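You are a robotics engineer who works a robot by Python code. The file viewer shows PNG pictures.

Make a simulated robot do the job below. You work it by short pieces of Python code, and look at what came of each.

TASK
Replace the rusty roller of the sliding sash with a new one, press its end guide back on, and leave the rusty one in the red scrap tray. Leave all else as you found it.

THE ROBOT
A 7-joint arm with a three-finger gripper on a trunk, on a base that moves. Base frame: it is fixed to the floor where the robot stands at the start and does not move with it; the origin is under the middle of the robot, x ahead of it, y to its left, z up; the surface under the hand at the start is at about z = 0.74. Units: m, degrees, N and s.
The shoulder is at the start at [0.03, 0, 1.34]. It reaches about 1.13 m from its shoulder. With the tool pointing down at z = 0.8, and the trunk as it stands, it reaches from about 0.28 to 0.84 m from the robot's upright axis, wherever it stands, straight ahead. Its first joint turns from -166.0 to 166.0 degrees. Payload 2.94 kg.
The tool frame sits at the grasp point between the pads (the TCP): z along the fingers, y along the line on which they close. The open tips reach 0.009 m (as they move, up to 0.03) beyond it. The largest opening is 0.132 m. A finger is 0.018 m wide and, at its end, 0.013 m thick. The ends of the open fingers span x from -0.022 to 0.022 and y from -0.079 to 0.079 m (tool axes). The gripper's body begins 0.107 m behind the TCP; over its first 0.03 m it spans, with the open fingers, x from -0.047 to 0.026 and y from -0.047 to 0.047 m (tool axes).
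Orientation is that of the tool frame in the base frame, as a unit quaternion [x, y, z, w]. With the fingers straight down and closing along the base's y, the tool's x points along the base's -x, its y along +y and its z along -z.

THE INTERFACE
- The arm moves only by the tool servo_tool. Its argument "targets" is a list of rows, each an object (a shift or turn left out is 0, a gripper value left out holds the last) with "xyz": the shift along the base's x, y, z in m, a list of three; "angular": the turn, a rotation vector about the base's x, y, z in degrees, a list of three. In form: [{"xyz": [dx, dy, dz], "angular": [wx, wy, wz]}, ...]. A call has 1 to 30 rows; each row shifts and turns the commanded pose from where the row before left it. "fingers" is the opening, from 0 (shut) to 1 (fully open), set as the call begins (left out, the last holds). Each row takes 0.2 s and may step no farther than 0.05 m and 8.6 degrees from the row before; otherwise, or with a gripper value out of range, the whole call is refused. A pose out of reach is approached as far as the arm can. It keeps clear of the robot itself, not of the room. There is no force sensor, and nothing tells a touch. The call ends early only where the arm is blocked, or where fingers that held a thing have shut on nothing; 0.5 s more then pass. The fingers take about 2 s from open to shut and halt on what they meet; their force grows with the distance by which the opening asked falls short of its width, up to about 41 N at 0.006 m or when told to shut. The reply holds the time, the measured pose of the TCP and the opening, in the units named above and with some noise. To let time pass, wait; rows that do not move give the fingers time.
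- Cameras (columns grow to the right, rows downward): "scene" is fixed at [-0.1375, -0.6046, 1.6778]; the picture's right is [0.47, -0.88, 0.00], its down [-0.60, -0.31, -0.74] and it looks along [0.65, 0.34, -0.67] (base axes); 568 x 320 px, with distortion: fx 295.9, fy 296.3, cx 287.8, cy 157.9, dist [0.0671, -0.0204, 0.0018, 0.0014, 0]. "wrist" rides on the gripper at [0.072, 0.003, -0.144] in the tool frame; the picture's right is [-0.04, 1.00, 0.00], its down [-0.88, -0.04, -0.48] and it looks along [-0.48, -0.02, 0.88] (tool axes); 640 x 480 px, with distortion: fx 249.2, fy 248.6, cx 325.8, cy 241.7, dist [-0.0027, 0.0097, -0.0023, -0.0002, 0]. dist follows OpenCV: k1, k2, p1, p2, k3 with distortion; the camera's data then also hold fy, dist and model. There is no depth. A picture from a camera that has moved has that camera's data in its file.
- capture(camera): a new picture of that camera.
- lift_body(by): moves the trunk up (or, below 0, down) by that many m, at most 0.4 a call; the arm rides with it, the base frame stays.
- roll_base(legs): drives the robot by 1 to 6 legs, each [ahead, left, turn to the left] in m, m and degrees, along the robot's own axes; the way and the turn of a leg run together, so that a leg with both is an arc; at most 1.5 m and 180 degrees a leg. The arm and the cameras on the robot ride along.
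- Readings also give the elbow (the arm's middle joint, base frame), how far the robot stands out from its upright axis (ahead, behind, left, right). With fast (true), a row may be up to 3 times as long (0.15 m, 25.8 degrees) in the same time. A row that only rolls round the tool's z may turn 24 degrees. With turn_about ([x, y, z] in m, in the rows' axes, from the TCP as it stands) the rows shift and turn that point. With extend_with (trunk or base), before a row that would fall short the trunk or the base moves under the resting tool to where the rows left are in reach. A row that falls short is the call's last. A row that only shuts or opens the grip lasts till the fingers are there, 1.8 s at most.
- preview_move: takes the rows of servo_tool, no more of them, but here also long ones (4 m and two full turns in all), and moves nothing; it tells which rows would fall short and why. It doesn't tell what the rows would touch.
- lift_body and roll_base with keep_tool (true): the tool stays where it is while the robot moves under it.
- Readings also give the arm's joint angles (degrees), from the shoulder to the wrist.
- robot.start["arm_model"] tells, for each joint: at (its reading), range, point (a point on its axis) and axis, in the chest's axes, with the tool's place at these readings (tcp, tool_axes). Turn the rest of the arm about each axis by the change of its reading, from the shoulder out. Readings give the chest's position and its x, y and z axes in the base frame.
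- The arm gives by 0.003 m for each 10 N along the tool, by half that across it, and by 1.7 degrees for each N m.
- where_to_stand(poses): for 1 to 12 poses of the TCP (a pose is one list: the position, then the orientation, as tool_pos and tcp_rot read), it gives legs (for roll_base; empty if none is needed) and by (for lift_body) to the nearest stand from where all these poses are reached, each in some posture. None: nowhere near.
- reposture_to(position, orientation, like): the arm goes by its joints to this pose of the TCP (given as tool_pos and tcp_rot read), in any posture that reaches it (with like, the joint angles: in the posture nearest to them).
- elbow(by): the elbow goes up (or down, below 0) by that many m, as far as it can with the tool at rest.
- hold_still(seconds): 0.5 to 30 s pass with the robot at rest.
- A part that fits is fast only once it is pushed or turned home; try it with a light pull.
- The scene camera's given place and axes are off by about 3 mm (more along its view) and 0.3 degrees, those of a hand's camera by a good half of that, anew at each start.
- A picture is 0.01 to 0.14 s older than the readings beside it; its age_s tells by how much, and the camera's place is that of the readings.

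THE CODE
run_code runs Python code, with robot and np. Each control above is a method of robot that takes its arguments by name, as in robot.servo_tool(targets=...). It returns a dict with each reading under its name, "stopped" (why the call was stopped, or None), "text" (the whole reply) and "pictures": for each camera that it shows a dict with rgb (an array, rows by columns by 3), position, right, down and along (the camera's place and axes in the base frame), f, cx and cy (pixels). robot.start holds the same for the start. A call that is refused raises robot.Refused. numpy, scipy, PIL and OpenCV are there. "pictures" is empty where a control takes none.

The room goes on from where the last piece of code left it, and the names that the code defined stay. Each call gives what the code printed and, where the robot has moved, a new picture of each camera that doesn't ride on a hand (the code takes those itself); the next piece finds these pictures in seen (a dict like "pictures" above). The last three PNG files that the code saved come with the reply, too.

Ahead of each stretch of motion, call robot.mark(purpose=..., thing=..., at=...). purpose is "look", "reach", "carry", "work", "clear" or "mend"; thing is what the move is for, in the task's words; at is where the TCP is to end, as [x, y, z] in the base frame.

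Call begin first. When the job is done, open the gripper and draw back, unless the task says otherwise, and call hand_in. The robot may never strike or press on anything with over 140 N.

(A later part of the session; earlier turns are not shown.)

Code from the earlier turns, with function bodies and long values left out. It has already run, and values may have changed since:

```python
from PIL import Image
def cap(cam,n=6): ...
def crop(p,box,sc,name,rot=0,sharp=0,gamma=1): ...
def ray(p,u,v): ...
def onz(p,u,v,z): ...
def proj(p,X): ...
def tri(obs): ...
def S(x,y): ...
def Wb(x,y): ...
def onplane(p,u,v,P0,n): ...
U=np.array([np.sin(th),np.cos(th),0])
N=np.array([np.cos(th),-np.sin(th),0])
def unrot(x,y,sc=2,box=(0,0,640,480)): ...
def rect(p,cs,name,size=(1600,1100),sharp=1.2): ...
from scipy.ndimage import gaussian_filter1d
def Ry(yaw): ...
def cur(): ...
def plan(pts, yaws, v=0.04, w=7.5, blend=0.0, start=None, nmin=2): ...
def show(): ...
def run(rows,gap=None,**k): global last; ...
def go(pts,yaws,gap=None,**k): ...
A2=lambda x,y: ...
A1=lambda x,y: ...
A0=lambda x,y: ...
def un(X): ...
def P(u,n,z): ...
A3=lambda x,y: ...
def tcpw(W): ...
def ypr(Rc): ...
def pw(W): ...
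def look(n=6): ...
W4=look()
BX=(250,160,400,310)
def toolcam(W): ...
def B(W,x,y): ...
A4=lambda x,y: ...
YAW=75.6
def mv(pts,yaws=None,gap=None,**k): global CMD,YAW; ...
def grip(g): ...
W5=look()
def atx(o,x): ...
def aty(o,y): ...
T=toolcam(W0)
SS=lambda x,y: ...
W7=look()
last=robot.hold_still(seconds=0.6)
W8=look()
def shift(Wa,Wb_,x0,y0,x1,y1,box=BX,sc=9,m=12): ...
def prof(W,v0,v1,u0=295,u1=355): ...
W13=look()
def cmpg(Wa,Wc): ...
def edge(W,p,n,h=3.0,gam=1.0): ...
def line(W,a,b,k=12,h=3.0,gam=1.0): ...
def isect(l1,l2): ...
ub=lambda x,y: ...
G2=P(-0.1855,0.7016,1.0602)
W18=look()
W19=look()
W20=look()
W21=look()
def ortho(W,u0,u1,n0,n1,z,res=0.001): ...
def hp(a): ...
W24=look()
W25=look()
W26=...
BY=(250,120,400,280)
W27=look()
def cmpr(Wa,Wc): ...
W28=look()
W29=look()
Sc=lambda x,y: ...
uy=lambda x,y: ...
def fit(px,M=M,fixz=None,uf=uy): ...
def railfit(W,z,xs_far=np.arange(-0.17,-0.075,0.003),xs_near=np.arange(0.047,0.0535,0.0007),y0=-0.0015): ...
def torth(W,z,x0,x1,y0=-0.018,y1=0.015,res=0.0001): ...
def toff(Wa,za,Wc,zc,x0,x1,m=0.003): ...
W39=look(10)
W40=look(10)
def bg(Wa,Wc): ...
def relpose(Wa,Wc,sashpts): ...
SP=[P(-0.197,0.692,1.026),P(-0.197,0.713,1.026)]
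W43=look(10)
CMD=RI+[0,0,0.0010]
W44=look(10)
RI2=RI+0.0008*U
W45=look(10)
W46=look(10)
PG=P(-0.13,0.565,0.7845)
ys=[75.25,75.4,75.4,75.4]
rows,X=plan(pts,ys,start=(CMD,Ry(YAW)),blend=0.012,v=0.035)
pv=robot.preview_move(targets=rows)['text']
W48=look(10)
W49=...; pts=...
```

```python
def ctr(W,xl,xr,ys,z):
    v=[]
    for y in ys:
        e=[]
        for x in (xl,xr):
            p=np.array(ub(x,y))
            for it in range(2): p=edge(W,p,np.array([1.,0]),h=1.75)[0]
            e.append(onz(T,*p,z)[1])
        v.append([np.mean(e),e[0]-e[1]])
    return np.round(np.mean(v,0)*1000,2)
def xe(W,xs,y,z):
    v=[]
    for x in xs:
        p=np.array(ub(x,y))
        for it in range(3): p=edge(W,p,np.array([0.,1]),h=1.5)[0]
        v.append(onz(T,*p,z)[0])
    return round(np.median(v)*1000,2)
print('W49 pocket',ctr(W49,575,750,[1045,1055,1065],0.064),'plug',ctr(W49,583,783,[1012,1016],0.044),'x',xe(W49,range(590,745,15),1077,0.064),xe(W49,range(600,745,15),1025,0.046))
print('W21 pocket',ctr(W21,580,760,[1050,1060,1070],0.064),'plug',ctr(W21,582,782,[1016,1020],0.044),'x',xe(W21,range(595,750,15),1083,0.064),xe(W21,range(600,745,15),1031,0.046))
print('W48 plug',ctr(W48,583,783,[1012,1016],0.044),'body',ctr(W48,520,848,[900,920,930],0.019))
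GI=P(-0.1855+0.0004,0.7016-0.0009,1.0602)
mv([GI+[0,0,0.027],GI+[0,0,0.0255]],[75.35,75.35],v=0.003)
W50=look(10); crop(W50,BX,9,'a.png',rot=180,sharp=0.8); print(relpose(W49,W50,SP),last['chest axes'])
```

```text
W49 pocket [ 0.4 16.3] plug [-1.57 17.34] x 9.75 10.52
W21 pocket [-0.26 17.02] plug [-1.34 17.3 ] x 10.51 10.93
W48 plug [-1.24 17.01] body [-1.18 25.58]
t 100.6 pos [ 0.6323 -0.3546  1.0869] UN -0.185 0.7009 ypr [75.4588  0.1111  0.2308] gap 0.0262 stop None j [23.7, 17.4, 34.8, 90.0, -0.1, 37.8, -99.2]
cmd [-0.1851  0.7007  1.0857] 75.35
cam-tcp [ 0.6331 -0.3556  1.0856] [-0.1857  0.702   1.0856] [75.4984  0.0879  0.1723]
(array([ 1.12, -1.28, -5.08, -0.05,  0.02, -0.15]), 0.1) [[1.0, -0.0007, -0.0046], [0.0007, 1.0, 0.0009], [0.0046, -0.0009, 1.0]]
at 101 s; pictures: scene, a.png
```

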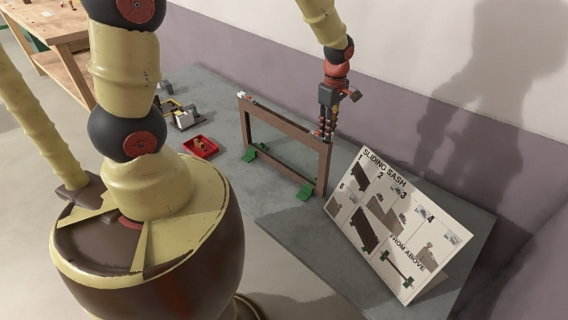

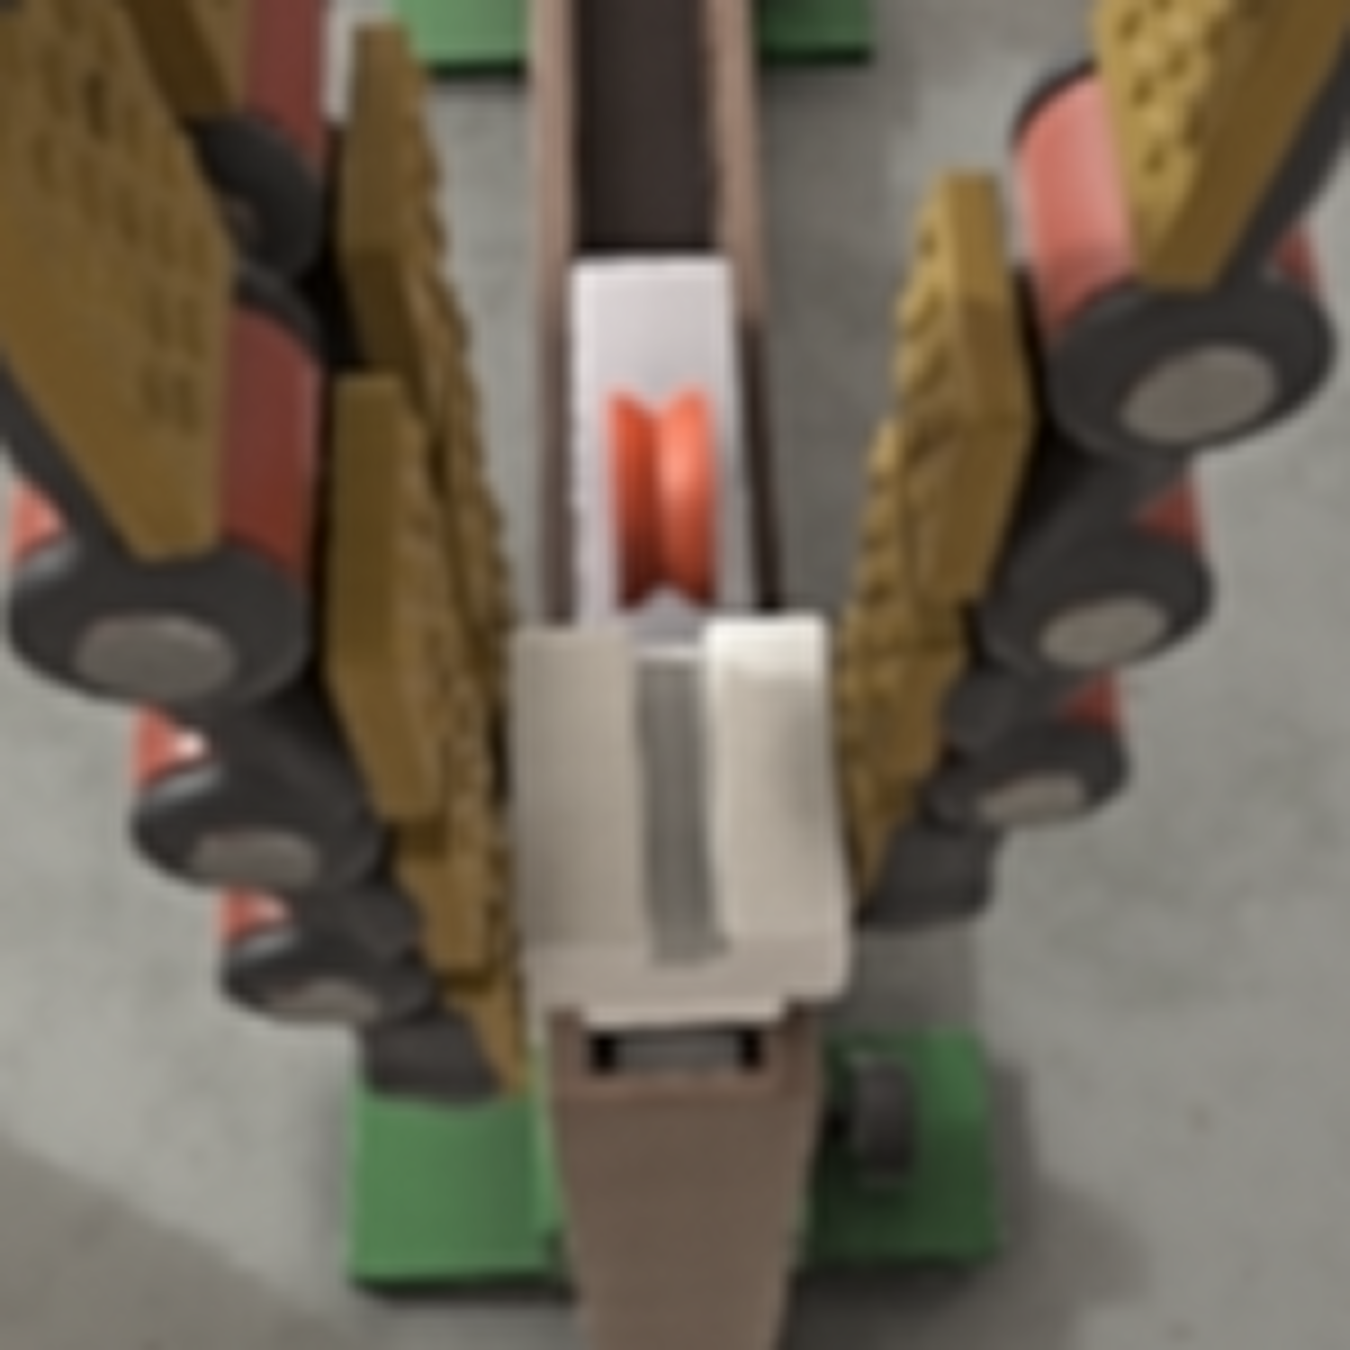

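```python
print('W50 pocket',ctr(W50,586,765,[1045,1055,1060],0.0595),'x',xe(W50,range(600,755,15),1072,0.0595),'guide far',xe(W50,[540,570,600,730,760,790],621,0.019))
GI=GI-0.0004*U-0.0001*N
mv([GI+[0,0,0.025],GI+[0,0,0.0165]],v=0.002)
W51=look(10); crop(W51,BX,9,'a.png',rot=180,sharp=0.8); print(relpose(W50,W51,SP),last['chest axes']); cmpg(W50,W51)
```

```text
W50 pocket [-0.88 16.14] x 10.64 guide far -15.09
t 102.0 pos [ 0.6319 -0.3549  1.0762] UN -0.1854 0.7006 ypr [75.4584 -0.0496  0.2514] gap 0.0262 stop None j [23.7, 18.0, 35.2, 89.8, -0.1, 37.0, -99.2]
cmd [-0.1855  0.7006  1.0767] 75.35
cam-tcp [ 0.6313 -0.3558  1.0754] [-0.1864  0.7003  1.0754] [75.5514 -0.0077  0.2775]
(array([ 1.47,  0.12, -8.07, -0.29,  0.22, -0.42]), 0.205) [[1.0, -0.0007, -0.0046], [0.0007, 1.0, 0.0009], [0.0046, -0.0009, 1.0]]
guide far edge (-0.5, 0.5, 0.772) bottom edge (-0.125, 0.125, 0.981) roller far (0.0, 13.625, 0.994) cap (0.0, 0.0, 0.999)
at 102 s; pictures: scene, a.png
```

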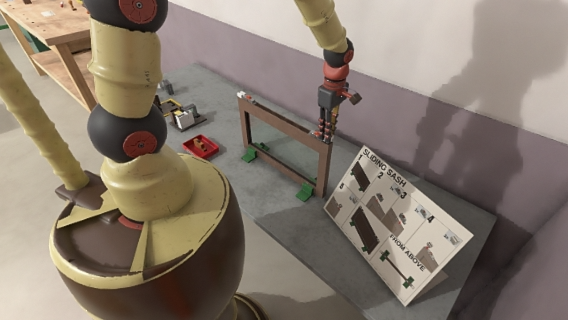

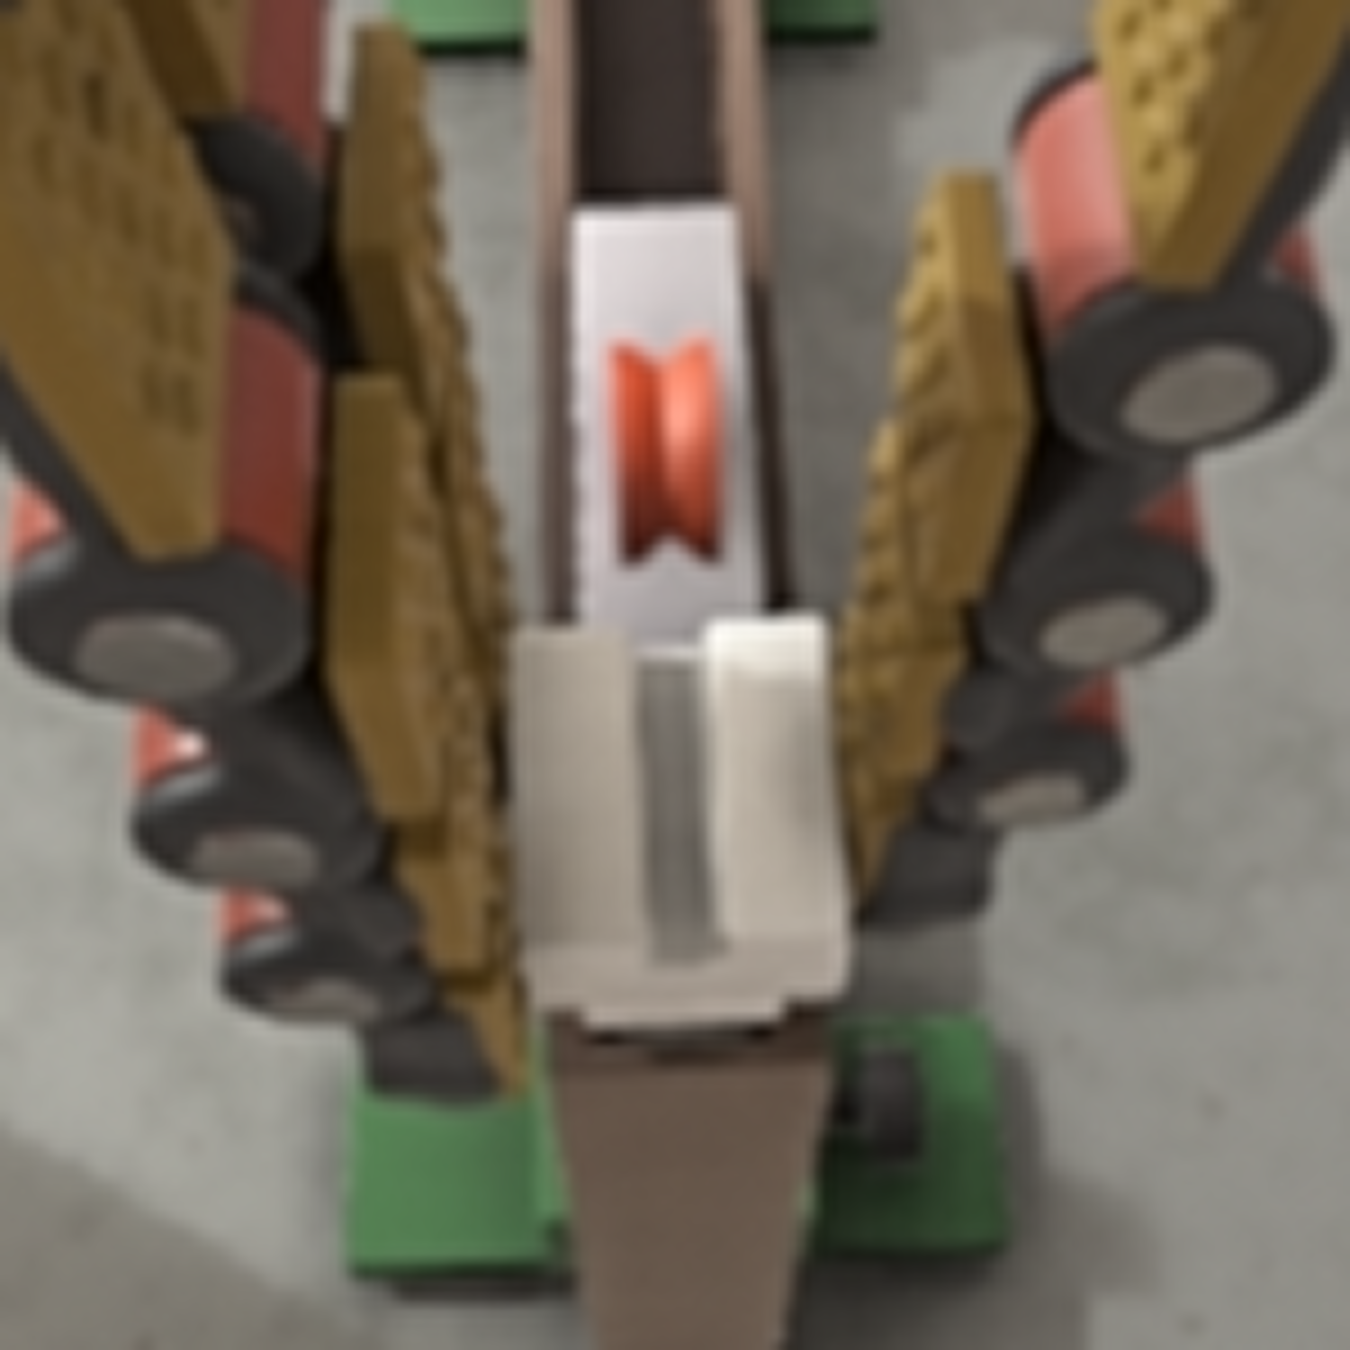

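```python
print('W51 sash',ctr(W51,548,835,[1035,1045,1055],0.050),'outer x',xe(W51,range(600,790,15),1065,0.050),'roller',ctr(W51,574,738,[215,225,235],0.038))
print('W21 sash',ctr(W21,546,805,[1060,1075,1090],0.064),'outer x',xe(W21,range(600,760,15),1111,0.064),'roller',ctr(W21,565,722,[300,310,320],0.052))
print('W5 roller',ctr(W5,563,738,[110,120,130],0.021),'W19',ctr(W19,557,733,[115,125,135],0.022))
GI=GI+0.0004*N+0.0002*U
mv([GI+[0,0,0.0155],GI+[0,0,0.008]],v=0.002)
W52=look(10); crop(W52,BX,9,'a.png',rot=180,sharp=0.8); print(last['chest axes']); cmpg(W51,W52)
```

```text
W51 sash [-2.04 25.32] outer x 13.33 roller [-2.43 16.5 ]
W21 sash [-0.94 24.68] outer x 12.93 roller [-1.2  16.42]
W5 roller [-2.03 16.43] W19 [-1.37 16.54]
t 103.6 pos [ 0.6338 -0.3545  1.0685] UN -0.1845 0.7024 ypr [75.4584 -0.0496  0.2514] gap 0.0262 stop None j [23.7, 18.7, 35.5, 89.5, -0.1, 36.2, -99.2]
cmd [-0.1853  0.701   1.0682] 75.35
cam-tcp [ 0.6342 -0.3556  1.0693] [-0.1855  0.7031  1.0693] [75.6222  0.0055  0.2036]
[[1.0, -0.0007, -0.0046], [0.0007, 1.0, 0.0009], [0.0046, -0.0009, 1.0]]
guide far edge (0.0, 0.0, 0.942) bottom edge (-0.25, 0.625, 0.974) roller far (0.875, 16.0, 0.991) cap (0.0, 0.0, 1.0)
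at 104 s; pictures: scene, a.png
```

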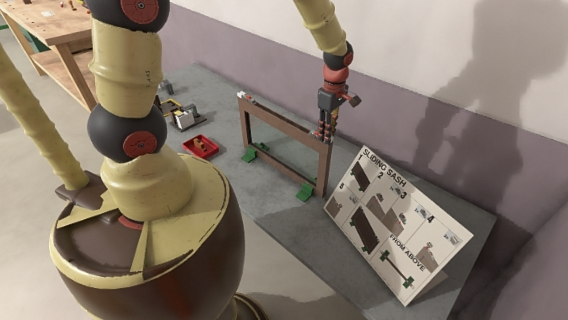

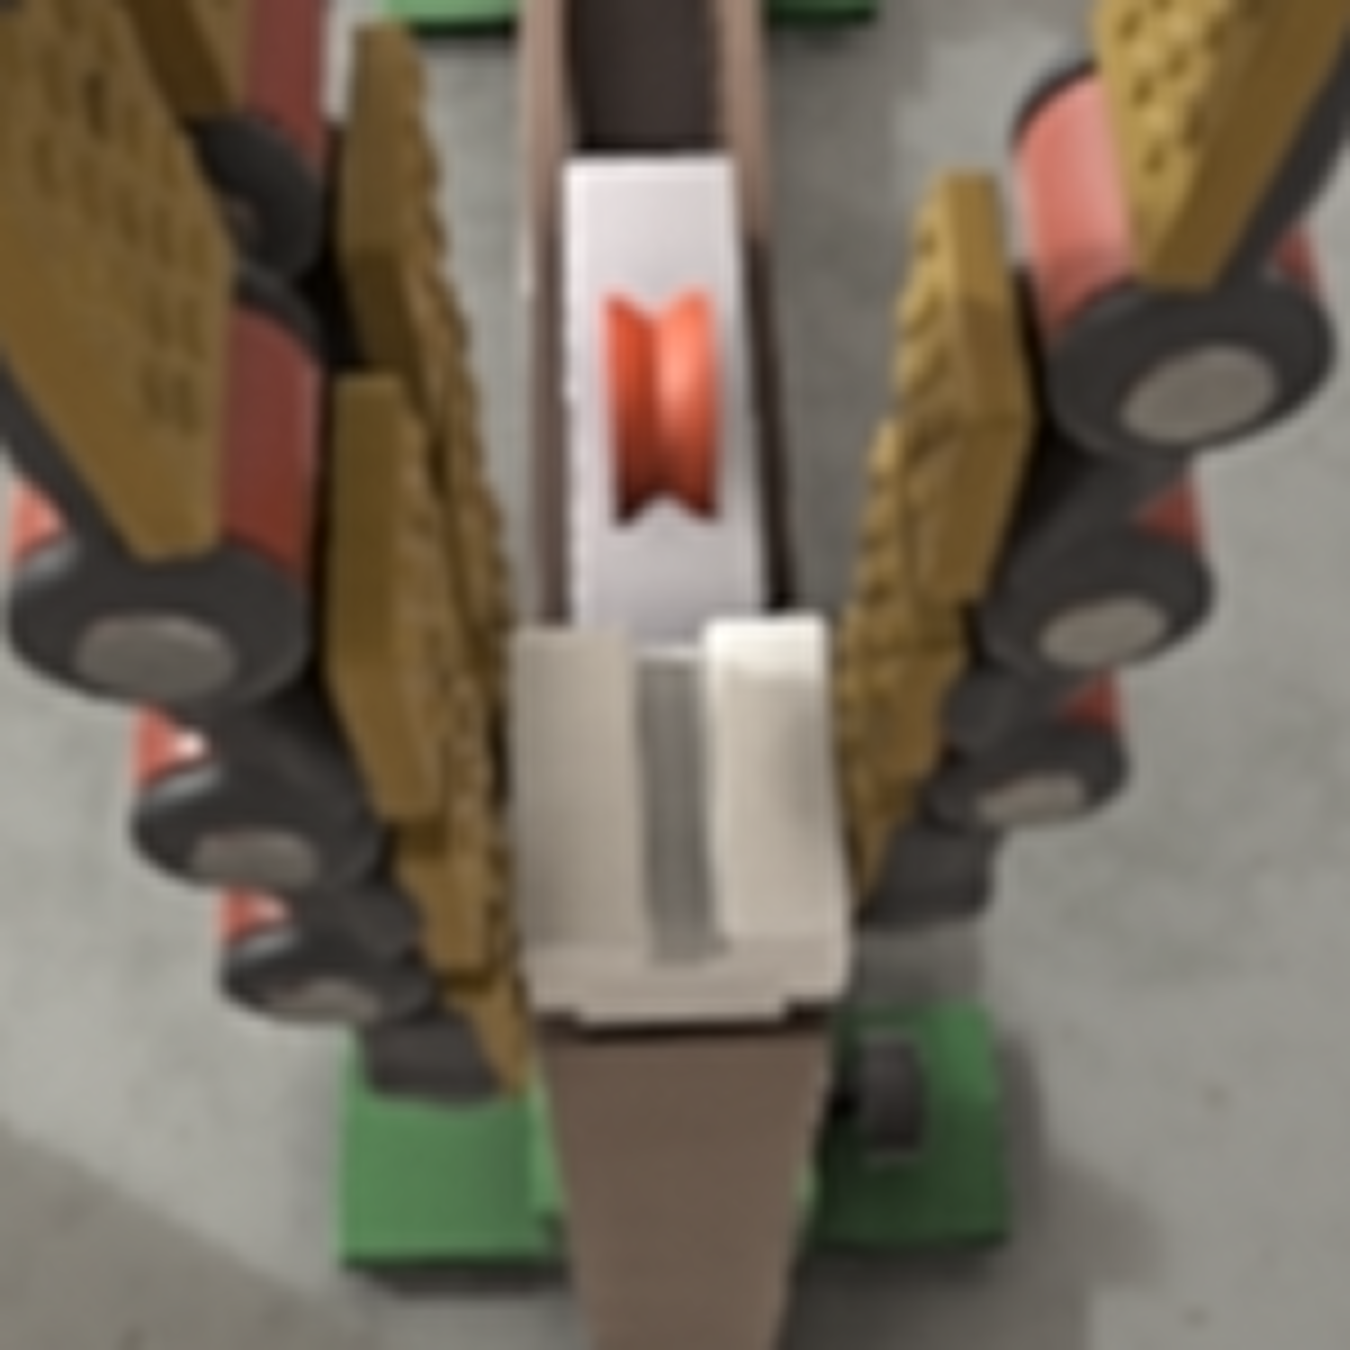

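```python
robot.mark(purpose='work',thing='end guide',at=list(map(float,GI)))
mv([GI+[0,0,-0.009]],v=0.002)
W53=look(10); crop(W53,BX,9,'a.png',rot=180,sharp=0.8); print(last['chest axes']); cmpg(W52,W53); cmpg(W5,W53)
SP2=[P(-0.112,0.694,1.038),P(-0.112,0.711,1.038)]
print(relpose(W5,W53,SP2),relpose(W19,W53,SP2))
```

```text
t 105.8 pos [ 0.6328 -0.3546  1.0589] UN -0.1849 0.7014 ypr [75.4586  0.2514  0.0496] gap 0.0262 stop None j [23.6, 20.0, 35.9, 88.7, -0.2, 35.4, -99.0]
cmd [-0.1853  0.701   1.0512] 75.35
cam-tcp [ 0.6332 -0.3562  1.0588] [-0.1863  0.7022  1.0588] [75.5574  0.1091  0.0192]
[[1.0, -0.0008, -0.0019], [0.0008, 1.0, 0.0001], [0.0019, -0.0001, 1.0]]
guide far edge (-0.875, 0.125, 0.934) bottom edge (-0.25, 1.125, 0.929) roller far (0.25, 7.625, 0.983) cap (0.0, 0.0, 0.999)
guide far edge (-0.25, 0.0, 0.617) bottom edge (-0.25, 0.0, 0.996) roller far (0.25, 1.25, 0.834) cap (0.0, 0.0, 0.999)
(array([-0.34,  0.07, -1.79, -0.01, -0.05,  0.15]), 0.117) (array([-0.42, -0.23, -2.4 , -0.08, -0.06,  0.07]), 0.07)
at 106 s; pictures: scene, a.png
```

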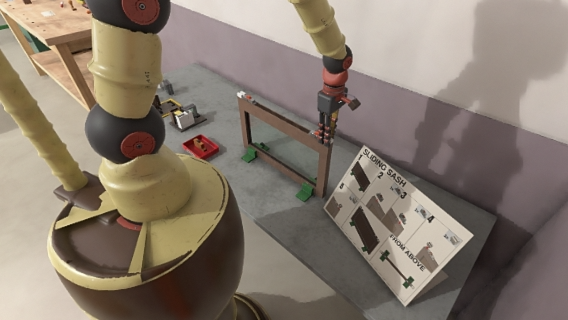

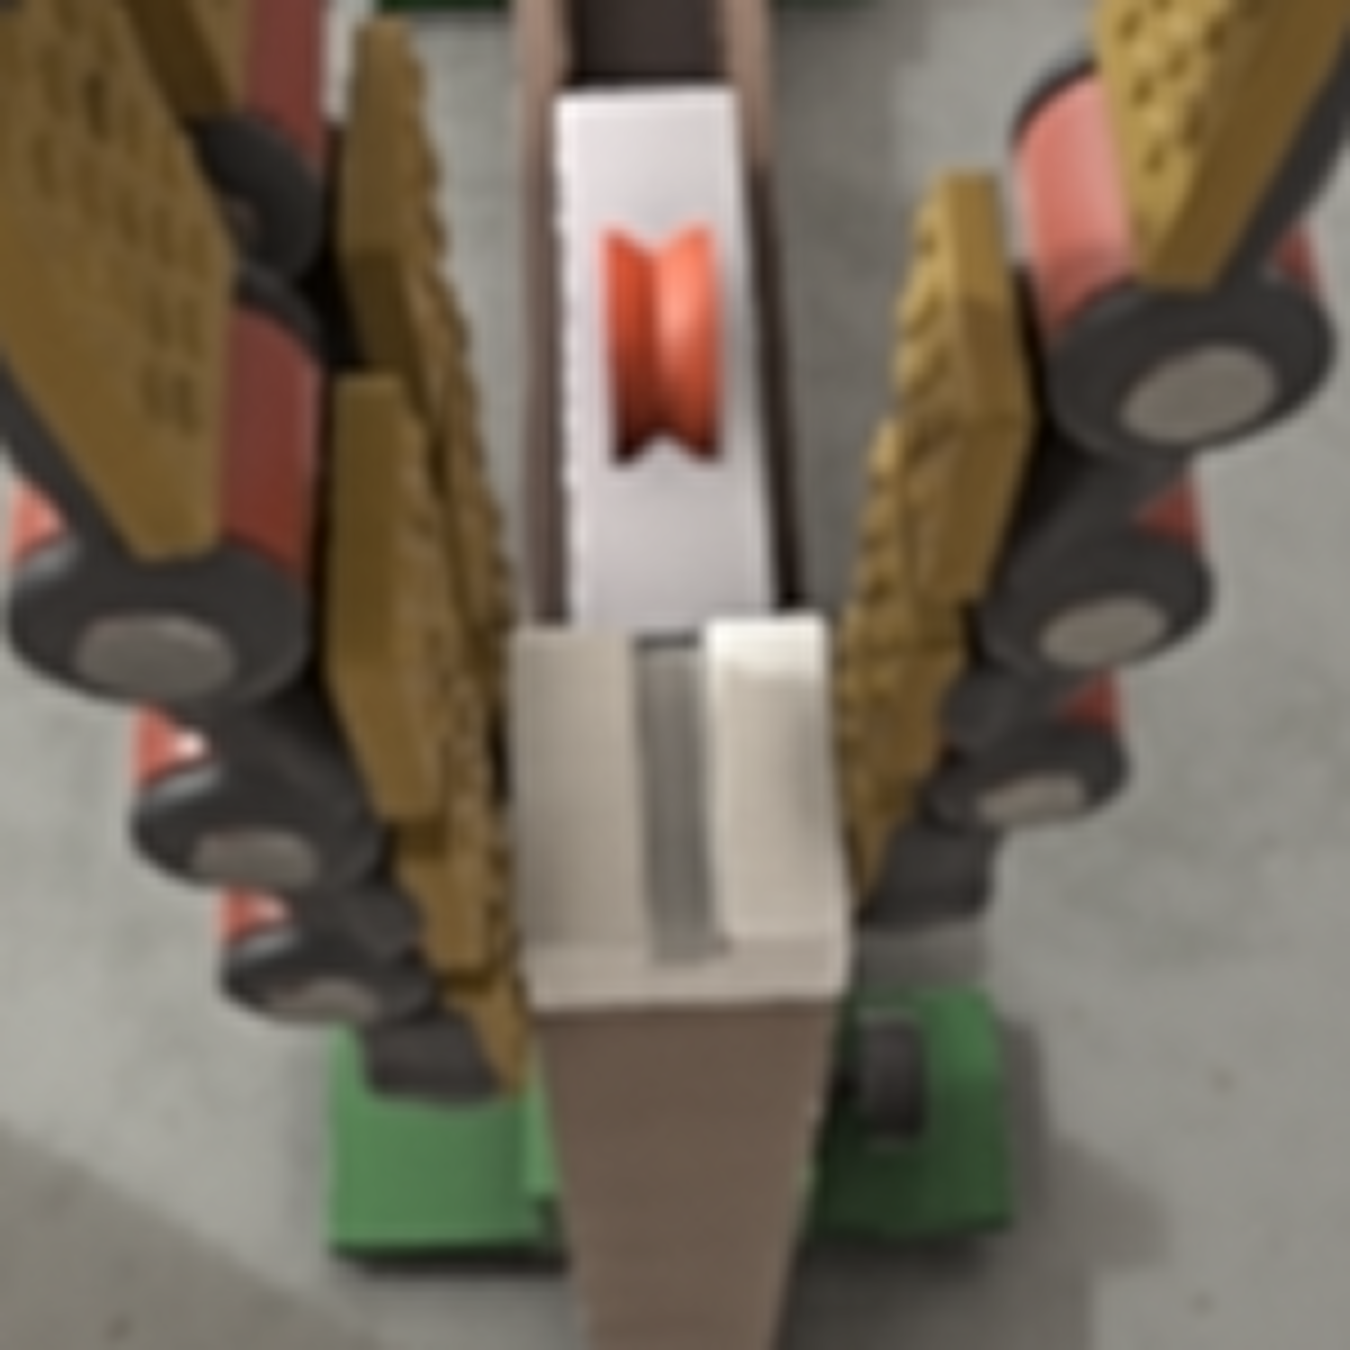

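```python
tgt=GI+[0,0,-0.0002]
rows,X=plan([tgt],[YAW],start=(CMD,Ry(YAW)),v=0.002); run(rows+[dict(xyz=[0,0,0])]*2); CMD=tgt
W54=look(10); crop(W54,BX,9,'a.png',rot=180,sharp=0.8); print(last['chest axes']); cmpg(W53,W54)
print(relpose(W53,W54,SP2),relpose(W5,W54,SP2))
```

```text
t 107.7 pos [ 0.6328 -0.3546  1.0589] UN -0.1849 0.7014 ypr [75.4588  0.1111  0.2308] gap 0.0262 stop None j [23.6, 19.5, 36.0, 89.2, -0.2, 35.3, -99.1]
cam-tcp [ 0.634  -0.3557  1.0585] [-0.1856  0.7029  1.0585] [75.4863  0.0973  0.1648]
[[1.0, -0.0007, -0.0046], [0.0007, 1.0, 0.001], [0.0046, -0.001, 1.0]]
guide far edge (0.0, 0.0, 0.999) bottom edge (0.0, 0.0, 0.999) roller far (0.0, -0.125, 0.999) cap (0.0, 0.0, 1.0)
(array([-0.07,  0.08, -0.01,  0.11,  0.13,  0.02]), 0.035) (array([-0.34,  0.13, -1.77,  0.08,  0.06,  0.14]), 0.119)
at 108 s; pictures: scene, a.png
```

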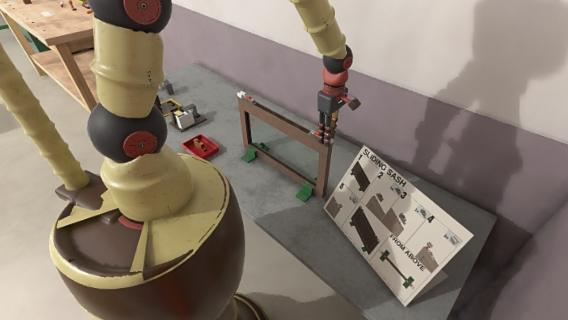

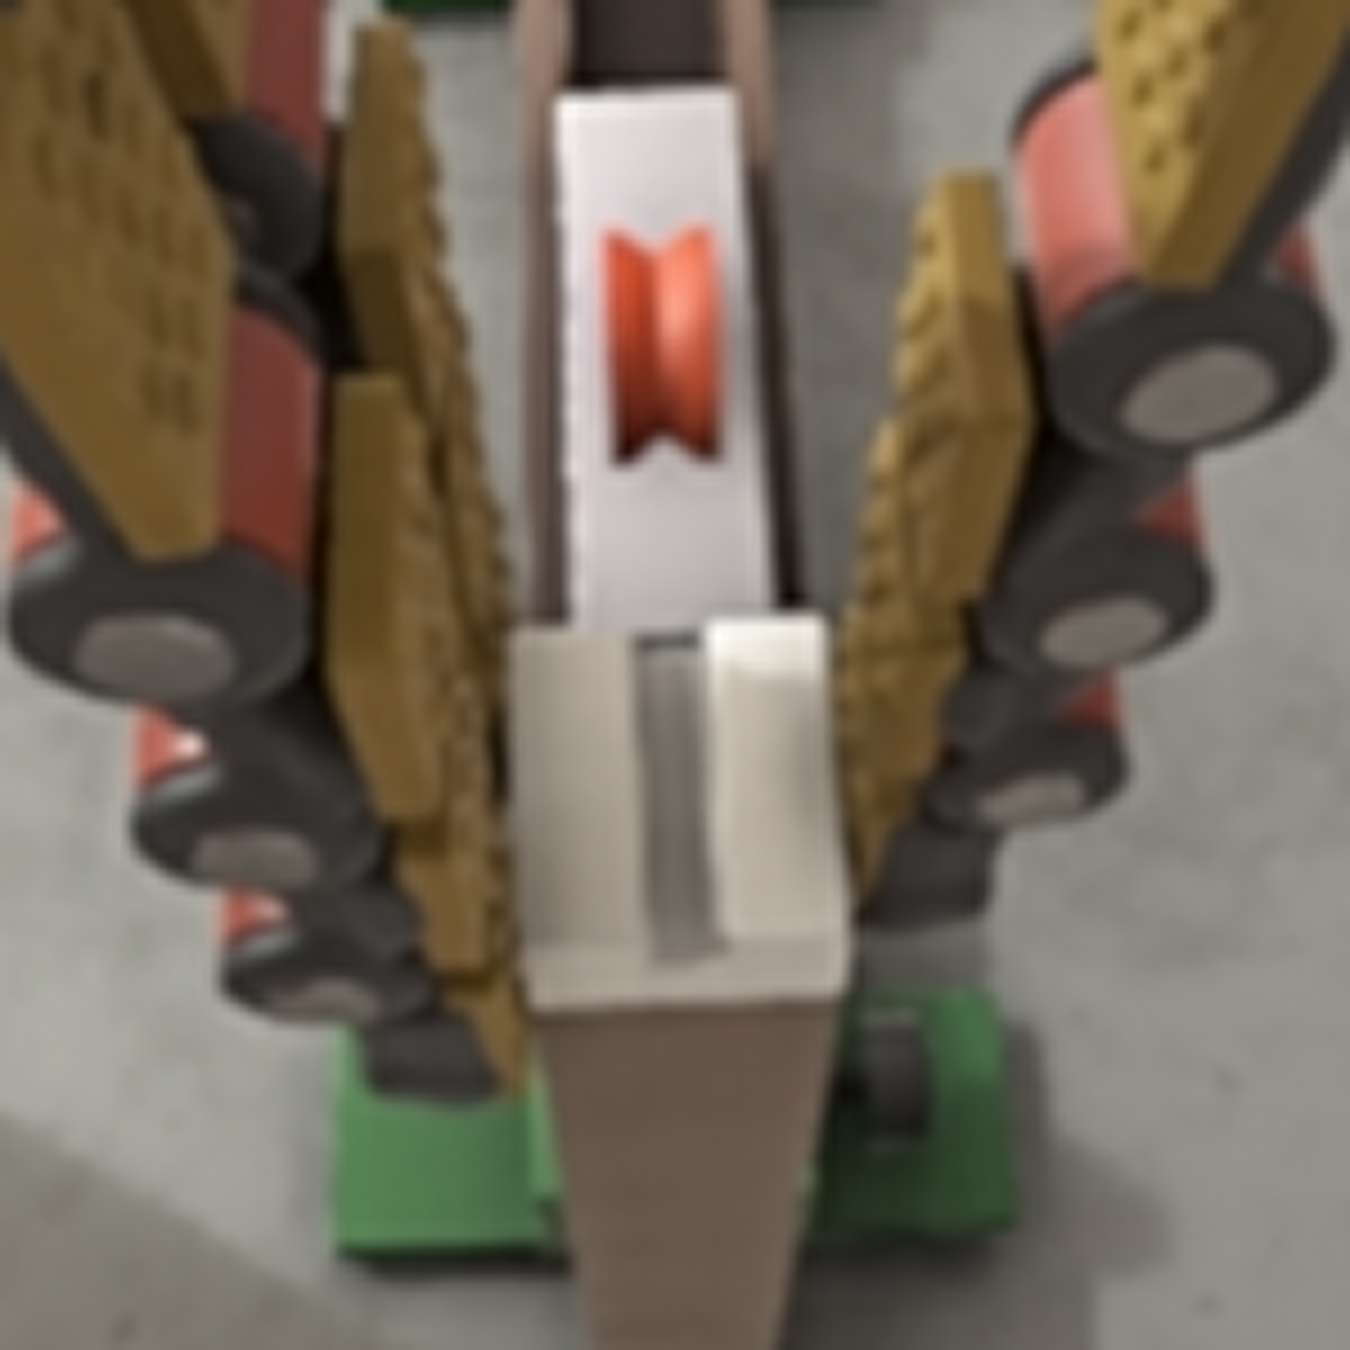

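```python
tgt=GI+[0,0,0.0018]
rows,X=plan([tgt],[YAW],start=(CMD,Ry(YAW)),v=0.002); run(rows+[dict(xyz=[0,0,0])]*1); CMD=tgt
W55=look(10); print(last['chest axes']); cmpg(W53,W55)
print(relpose(W53,W55,SP2))
```

```text
t 108.8 pos [ 0.6341 -0.3535  1.064 ] UN -0.1835 0.7024 ypr [75.4584 -0.0496  0.2514] gap 0.0262 stop None j [23.6, 19.4, 35.7, 89.2, -0.1, 35.8, -99.1]
cam-tcp [ 0.6336 -0.3561  1.062 ] [-0.1861  0.7026  1.062 ] [75.5111  0.0183  0.2902]
[[1.0, -0.0007, -0.0041], [0.0007, 1.0, 0.0007], [0.0041, -0.0007, 1.0]]
guide far edge (0.5, -0.125, 0.934) bottom edge (0.0, 0.25, 0.976) roller far (0.375, -2.625, 0.997) cap (0.0, 0.0, 1.0)
(array([-0.35,  0.62,  3.53,  0.24,  0.22,  0.05]), 0.092)
at 109 s; pictures: scene
```

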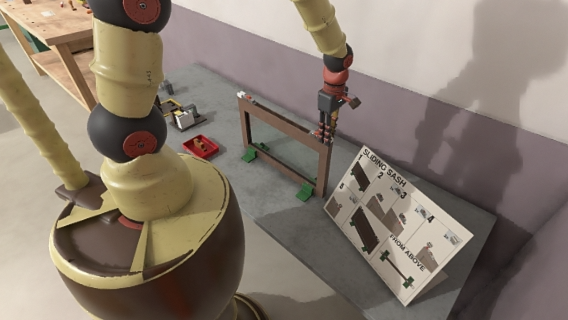

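```python
Ws=dict(W4=W4,W5=W5,W7=W7,W8=W8,W13=W13,W18=W18,W19=W19,W20=W20,W53=W53,W54=W54,W55=W55)
def esf(W,u0=316,u1=334,v0=190,v1=207):
    # oversampled profile across the slanted joint line
    g=W['rgb'].mean(2); uu,vv=np.meshgrid(np.arange(u0,u1),np.arange(v0,v1)); I=g[v0:v1,u0:u1]
    t=vv+0.034*(uu-324); return t.ravel(),I.ravel()
import matplotlib; matplotlib.use('Agg'); import matplotlib.pyplot as plt
fig,ax=plt.subplots(figsize=(14,8))
for n,W in Ws.items():
    t,I=esf(W,309,339); o=np.argsort(t); t,I=t[o],I[o]; tt=np.arange(191,205,0.1); Is=np.array([np.average(I,weights=np.exp(-(t-x)**2/0.05)) for x in tt])
    k=np.argmax(np.gradient(Is)); lo=np.interp(tt[k]-4.5,tt,Is); hi=np.interp(tt[k]+3,tt,Is); f=(Is-lo)/(hi-lo)
    t0=np.interp(0.5,f[k-8:k+9],tt[k-8:k+9]); ax.plot(tt-t0,f,label=n); print(n,round(t0,2),'dip',round(f.min(),3),'area',round(f[(tt-t0>-4)&(tt-t0<0)].sum()*0.1*(hi-lo)/lo,3),round(lo),round(hi))
ax.legend(); ax.grid(); fig.savefig('a.png')
crop(W55,BX,9,'b.png',rot=180,sharp=0.8)
```

```text
Traceback (most recent call last):
  File "code68", line 7, in <module>
    import matplotlib; matplotlib.use('Agg'); import matplotlib.pyplot as plt
    ^^^^^^^^^^^^^^^^^
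ModuleNotFoundError: No module named 'matplotlib'
at 109 s; pictures: none, as the robot has not moved
```

```python
for n,W in Ws.items():
    t,I=esf(W,312,336); tt=np.arange(191,205,0.1); Is=np.array([np.average(I,weights=np.exp(-(t-x)**2/0.05)) for x in tt])
    k=np.argmax(np.gradient(gaussian_filter1d(Is,3))); lo=np.interp(tt[k]-4.5,tt,Is); hi=np.interp(tt[k]+3,tt,Is); f=(Is-lo)/(hi-lo)
    t0=np.interp(0.5,f[k-8:k+9],tt[k-8:k+9]); print(n,round(t0,2),round(lo),round(hi),np.round(np.interp(np.arange(-3.5,2.6,0.5),tt-t0,f),2))
crop(W55,BX,9,'b.png',rot=180,sharp=0.8)
ims=[]
for W in (W5,W19,W53,W55):
    crop(W,(300,185,350,255),9,'t.jpg',rot=180,sharp=0.3); ims.append(np.array(Image.open('t.jpg')))
Image.fromarray(np.hstack(ims)).save('a.png')
for n,W in Ws.items(): print(n,relpose(W5,W,[]))
```

```text
W4 197.8 85 156 [-0.   -0.02 -0.03 -0.03 -0.    0.09  0.29  0.5   0.76  0.91  1.    1.02
  1.03]
W5 198.36 86 158 [-0.01 -0.04 -0.02 -0.05  0.05  0.09  0.39  0.5   0.81  0.89  1.    1.
  1.01]
W7 200.21 88 167 [-0.   -0.02 -0.02 -0.06 -0.08  0.05  0.23  0.5   0.81  0.9   1.01  1.01
  1.  ]
W8 200.38 84 159 [-0.01 -0.04 -0.03 -0.1  -0.1   0.01  0.19  0.5   0.79  0.9   1.02  1.01
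  1.02]
W13 198.95 86 162 [-0.02 -0.01 -0.03 -0.03 -0.03  0.09  0.22  0.5   0.67  0.87  0.93  0.99
  0.99]
W18 198.08 85 156 [-0.01 -0.01 -0.04 -0.03 -0.07  0.08  0.2   0.5   0.71  0.9   0.97  1.02
  1.02]
W19 197.64 84 154 [-0.01 -0.01 -0.03 -0.03 -0.06  0.08  0.23  0.5   0.79  0.91  1.02  1.03
  1.02]
W20 197.5 86 162 [-0.09 -0.23 -0.41 -0.54 -0.6  -0.39  0.01  0.3   0.7   0.84  0.98  0.99
  1.  ]
W53 198.18 86 157 [-0.01 -0.03 -0.02 -0.04  0.02  0.09  0.32  0.5   0.76  0.89  0.99  1.01
  1.02]
W54 198.17 85 156 [-0.01 -0.03 -0.02 -0.04  0.02  0.09  0.31  0.5   0.75  0.89  0.99  1.01
  1.02]
W55 198.39 84 155 [-0.02 -0.12 -0.18 -0.37 -0.36 -0.16  0.18  0.5   0.81  0.92  1.02  1.01
  1.02]
W4 (array([ 0.51,  2.4 , -0.  , -0.13, -0.02,  0.01]), 0.073)
W5 (array([ 0.,  0., -0.,  0.,  0., -0.]), 0.0)
W7 (array([ 1.03,  0.44, -5.81,  0.1 ,  0.02,  0.03]), 0.091)
W8 (array([ 1.33,  0.07, -6.29, -0.11,  0.09, -0.22]), 0.07)
W13 (array([ 0.16, -0.43, -3.16,  0.1 , -0.43, -0.02]), 0.067)
W18 (array([ 0.54,  0.45,  1.45, -0.23, -0.25, -0.17]), 0.103)
W19 (array([ 0.53,  0.41,  0.8 , -0.04,  0.03, -0.07]), 0.026)
W20 (array([ 0.65,  0.91,  5.43, -0.01,  0.16, -0.16]), 0.037)
W53 (array([ 0.55, -0.19, -0.7 , -0.21, -0.1 , -0.08]), 0.05)
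W54 (array([ 0.5 , -0.16, -0.63, -0.11,  0.01, -0.06]), 0.038)
W55 (array([ 0.48,  0.54,  2.84, -0.04,  0.12, -0.12]), 0.043)
at 109 s; pictures: b.png, a.png
```

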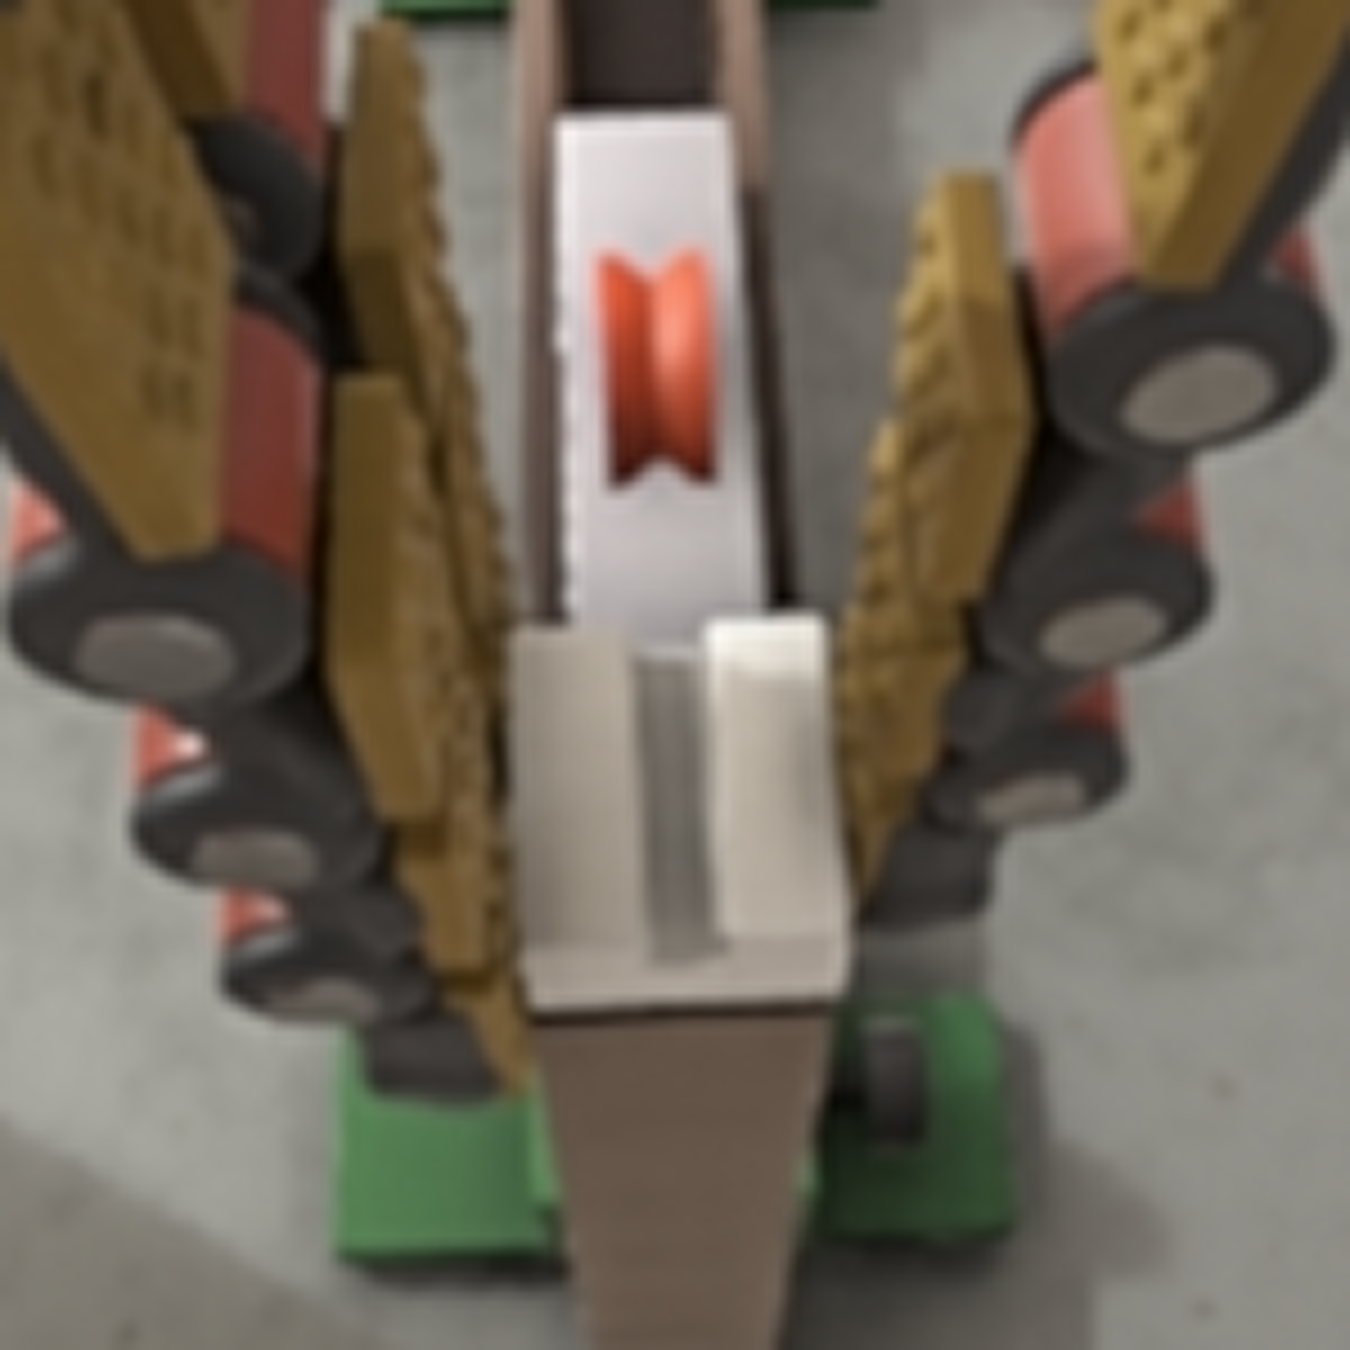

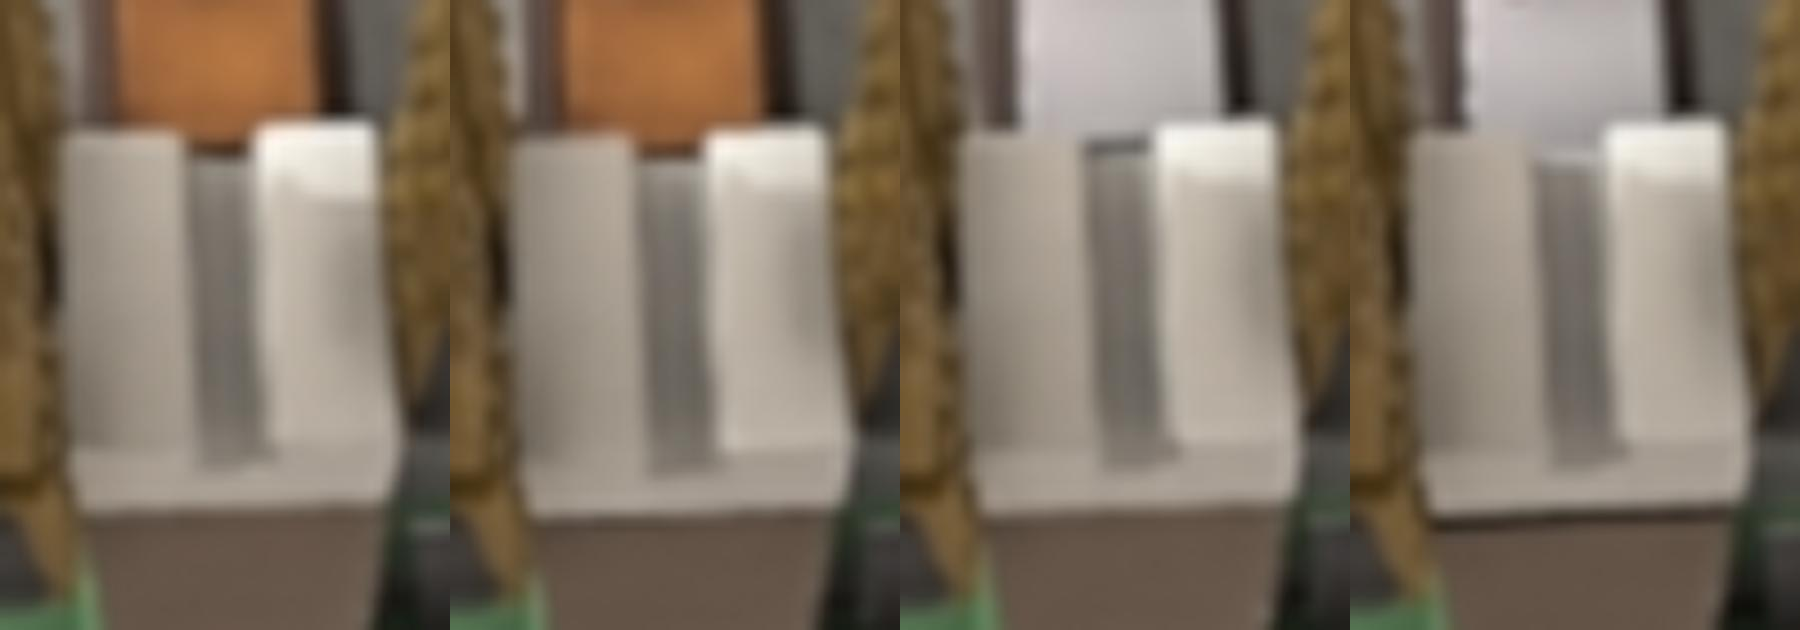

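```python
def ve(W,xs,y,uf=uy,h=2.0):
    v=[]
    for x in xs:
        p=np.array(uf(x,y))
        for it in range(3): p=edge(W,p,np.array([0.,1]),h=h)[0]
        v.append(p[1])
    return round(float(np.mean(np.sort(v)[1:-1])),2)
def he(W,x0,y0,x1,y1,uf=uy,h=1.75):
    v=[]
    for s_ in np.linspace(0,1,12):
        p=np.array(uf(x0+(x1-x0)*s_,y0+(y1-y0)*s_))
        for it in range(3): p=edge(W,p,np.array([1.,0]),h=h)[0]
        v.append(p[0])
    return round(float(np.mean(np.sort(v)[1:-1])),2)
for n,W in dict(W26=W26,W27=W27,W28=W28,W29=W29,W39=W39,W40=W40,W43=W43,W44=W44,W45=W45,W46=W46).items():
    print(n,'far',ve(W,range(595,715,9),210),'near',ve(W,range(600,790,9),888),'step',ve(W,range(620,780,9),968),'sashend',ve(W,range(605,800,9),1277,h=1.5),'L',he(W,563,222,566,300),'R',he(W,760,222,766,300),'railL',he(W,570,-260,578,150),'railR',he(W,775,-260,797,20))
ims=[]
for W in (W26,W27,W28):
    crop(W,(305,125,345,270),9,'t.jpg',rot=180,sharp=0.3,gamma=0.7); ims.append(np.array(Image.open('t.jpg')))
Image.fromarray(np.hstack(ims)).save('a.png')
```

```text
W26 far 255.75 near 180.77 step 172.45 sashend 137.41 L 336.43 R 314.85 railL 336.42 railR 313.38
W27 far 255.99 near 180.81 step 172.6 sashend 137.49 L 336.99 R 314.97 railL 336.33 railR 313.33
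W28 far 256.01 near 180.74 step 172.91 sashend 136.63 L 337.25 R 315.23 railL 336.22 railR 313.88
W29 far 256.0 near 180.56 step 172.84 sashend 137.46 L 337.33 R 314.79 railL 336.1 railR 312.07
W39 far 255.5 near 180.62 step 171.34 sashend 137.36 L 337.0 R 314.82 railL 336.11 railR 313.07
W40 far 255.51 near 180.58 step 171.34 sashend 137.53 L 336.99 R 314.58 railL 336.14 railR 312.85
W43 far 255.5 near 180.63 step 171.35 sashend 137.51 L 336.94 R 314.87 railL 336.61 railR 313.43
W44 far 255.5 near 180.73 step 171.36 sashend 137.31 L 336.94 R 314.87 railL 336.38 railR 313.59
W45 far 255.5 near 180.52 step 171.34 sashend 136.77 L 336.94 R 314.83 railL 336.35 railR 313.22
W46 far 256.11 near 180.69 step 171.79 sashend 136.32 L 336.76 R 314.43 railL 336.3 railR 313.09
at 109 s; pictures: a.png
```

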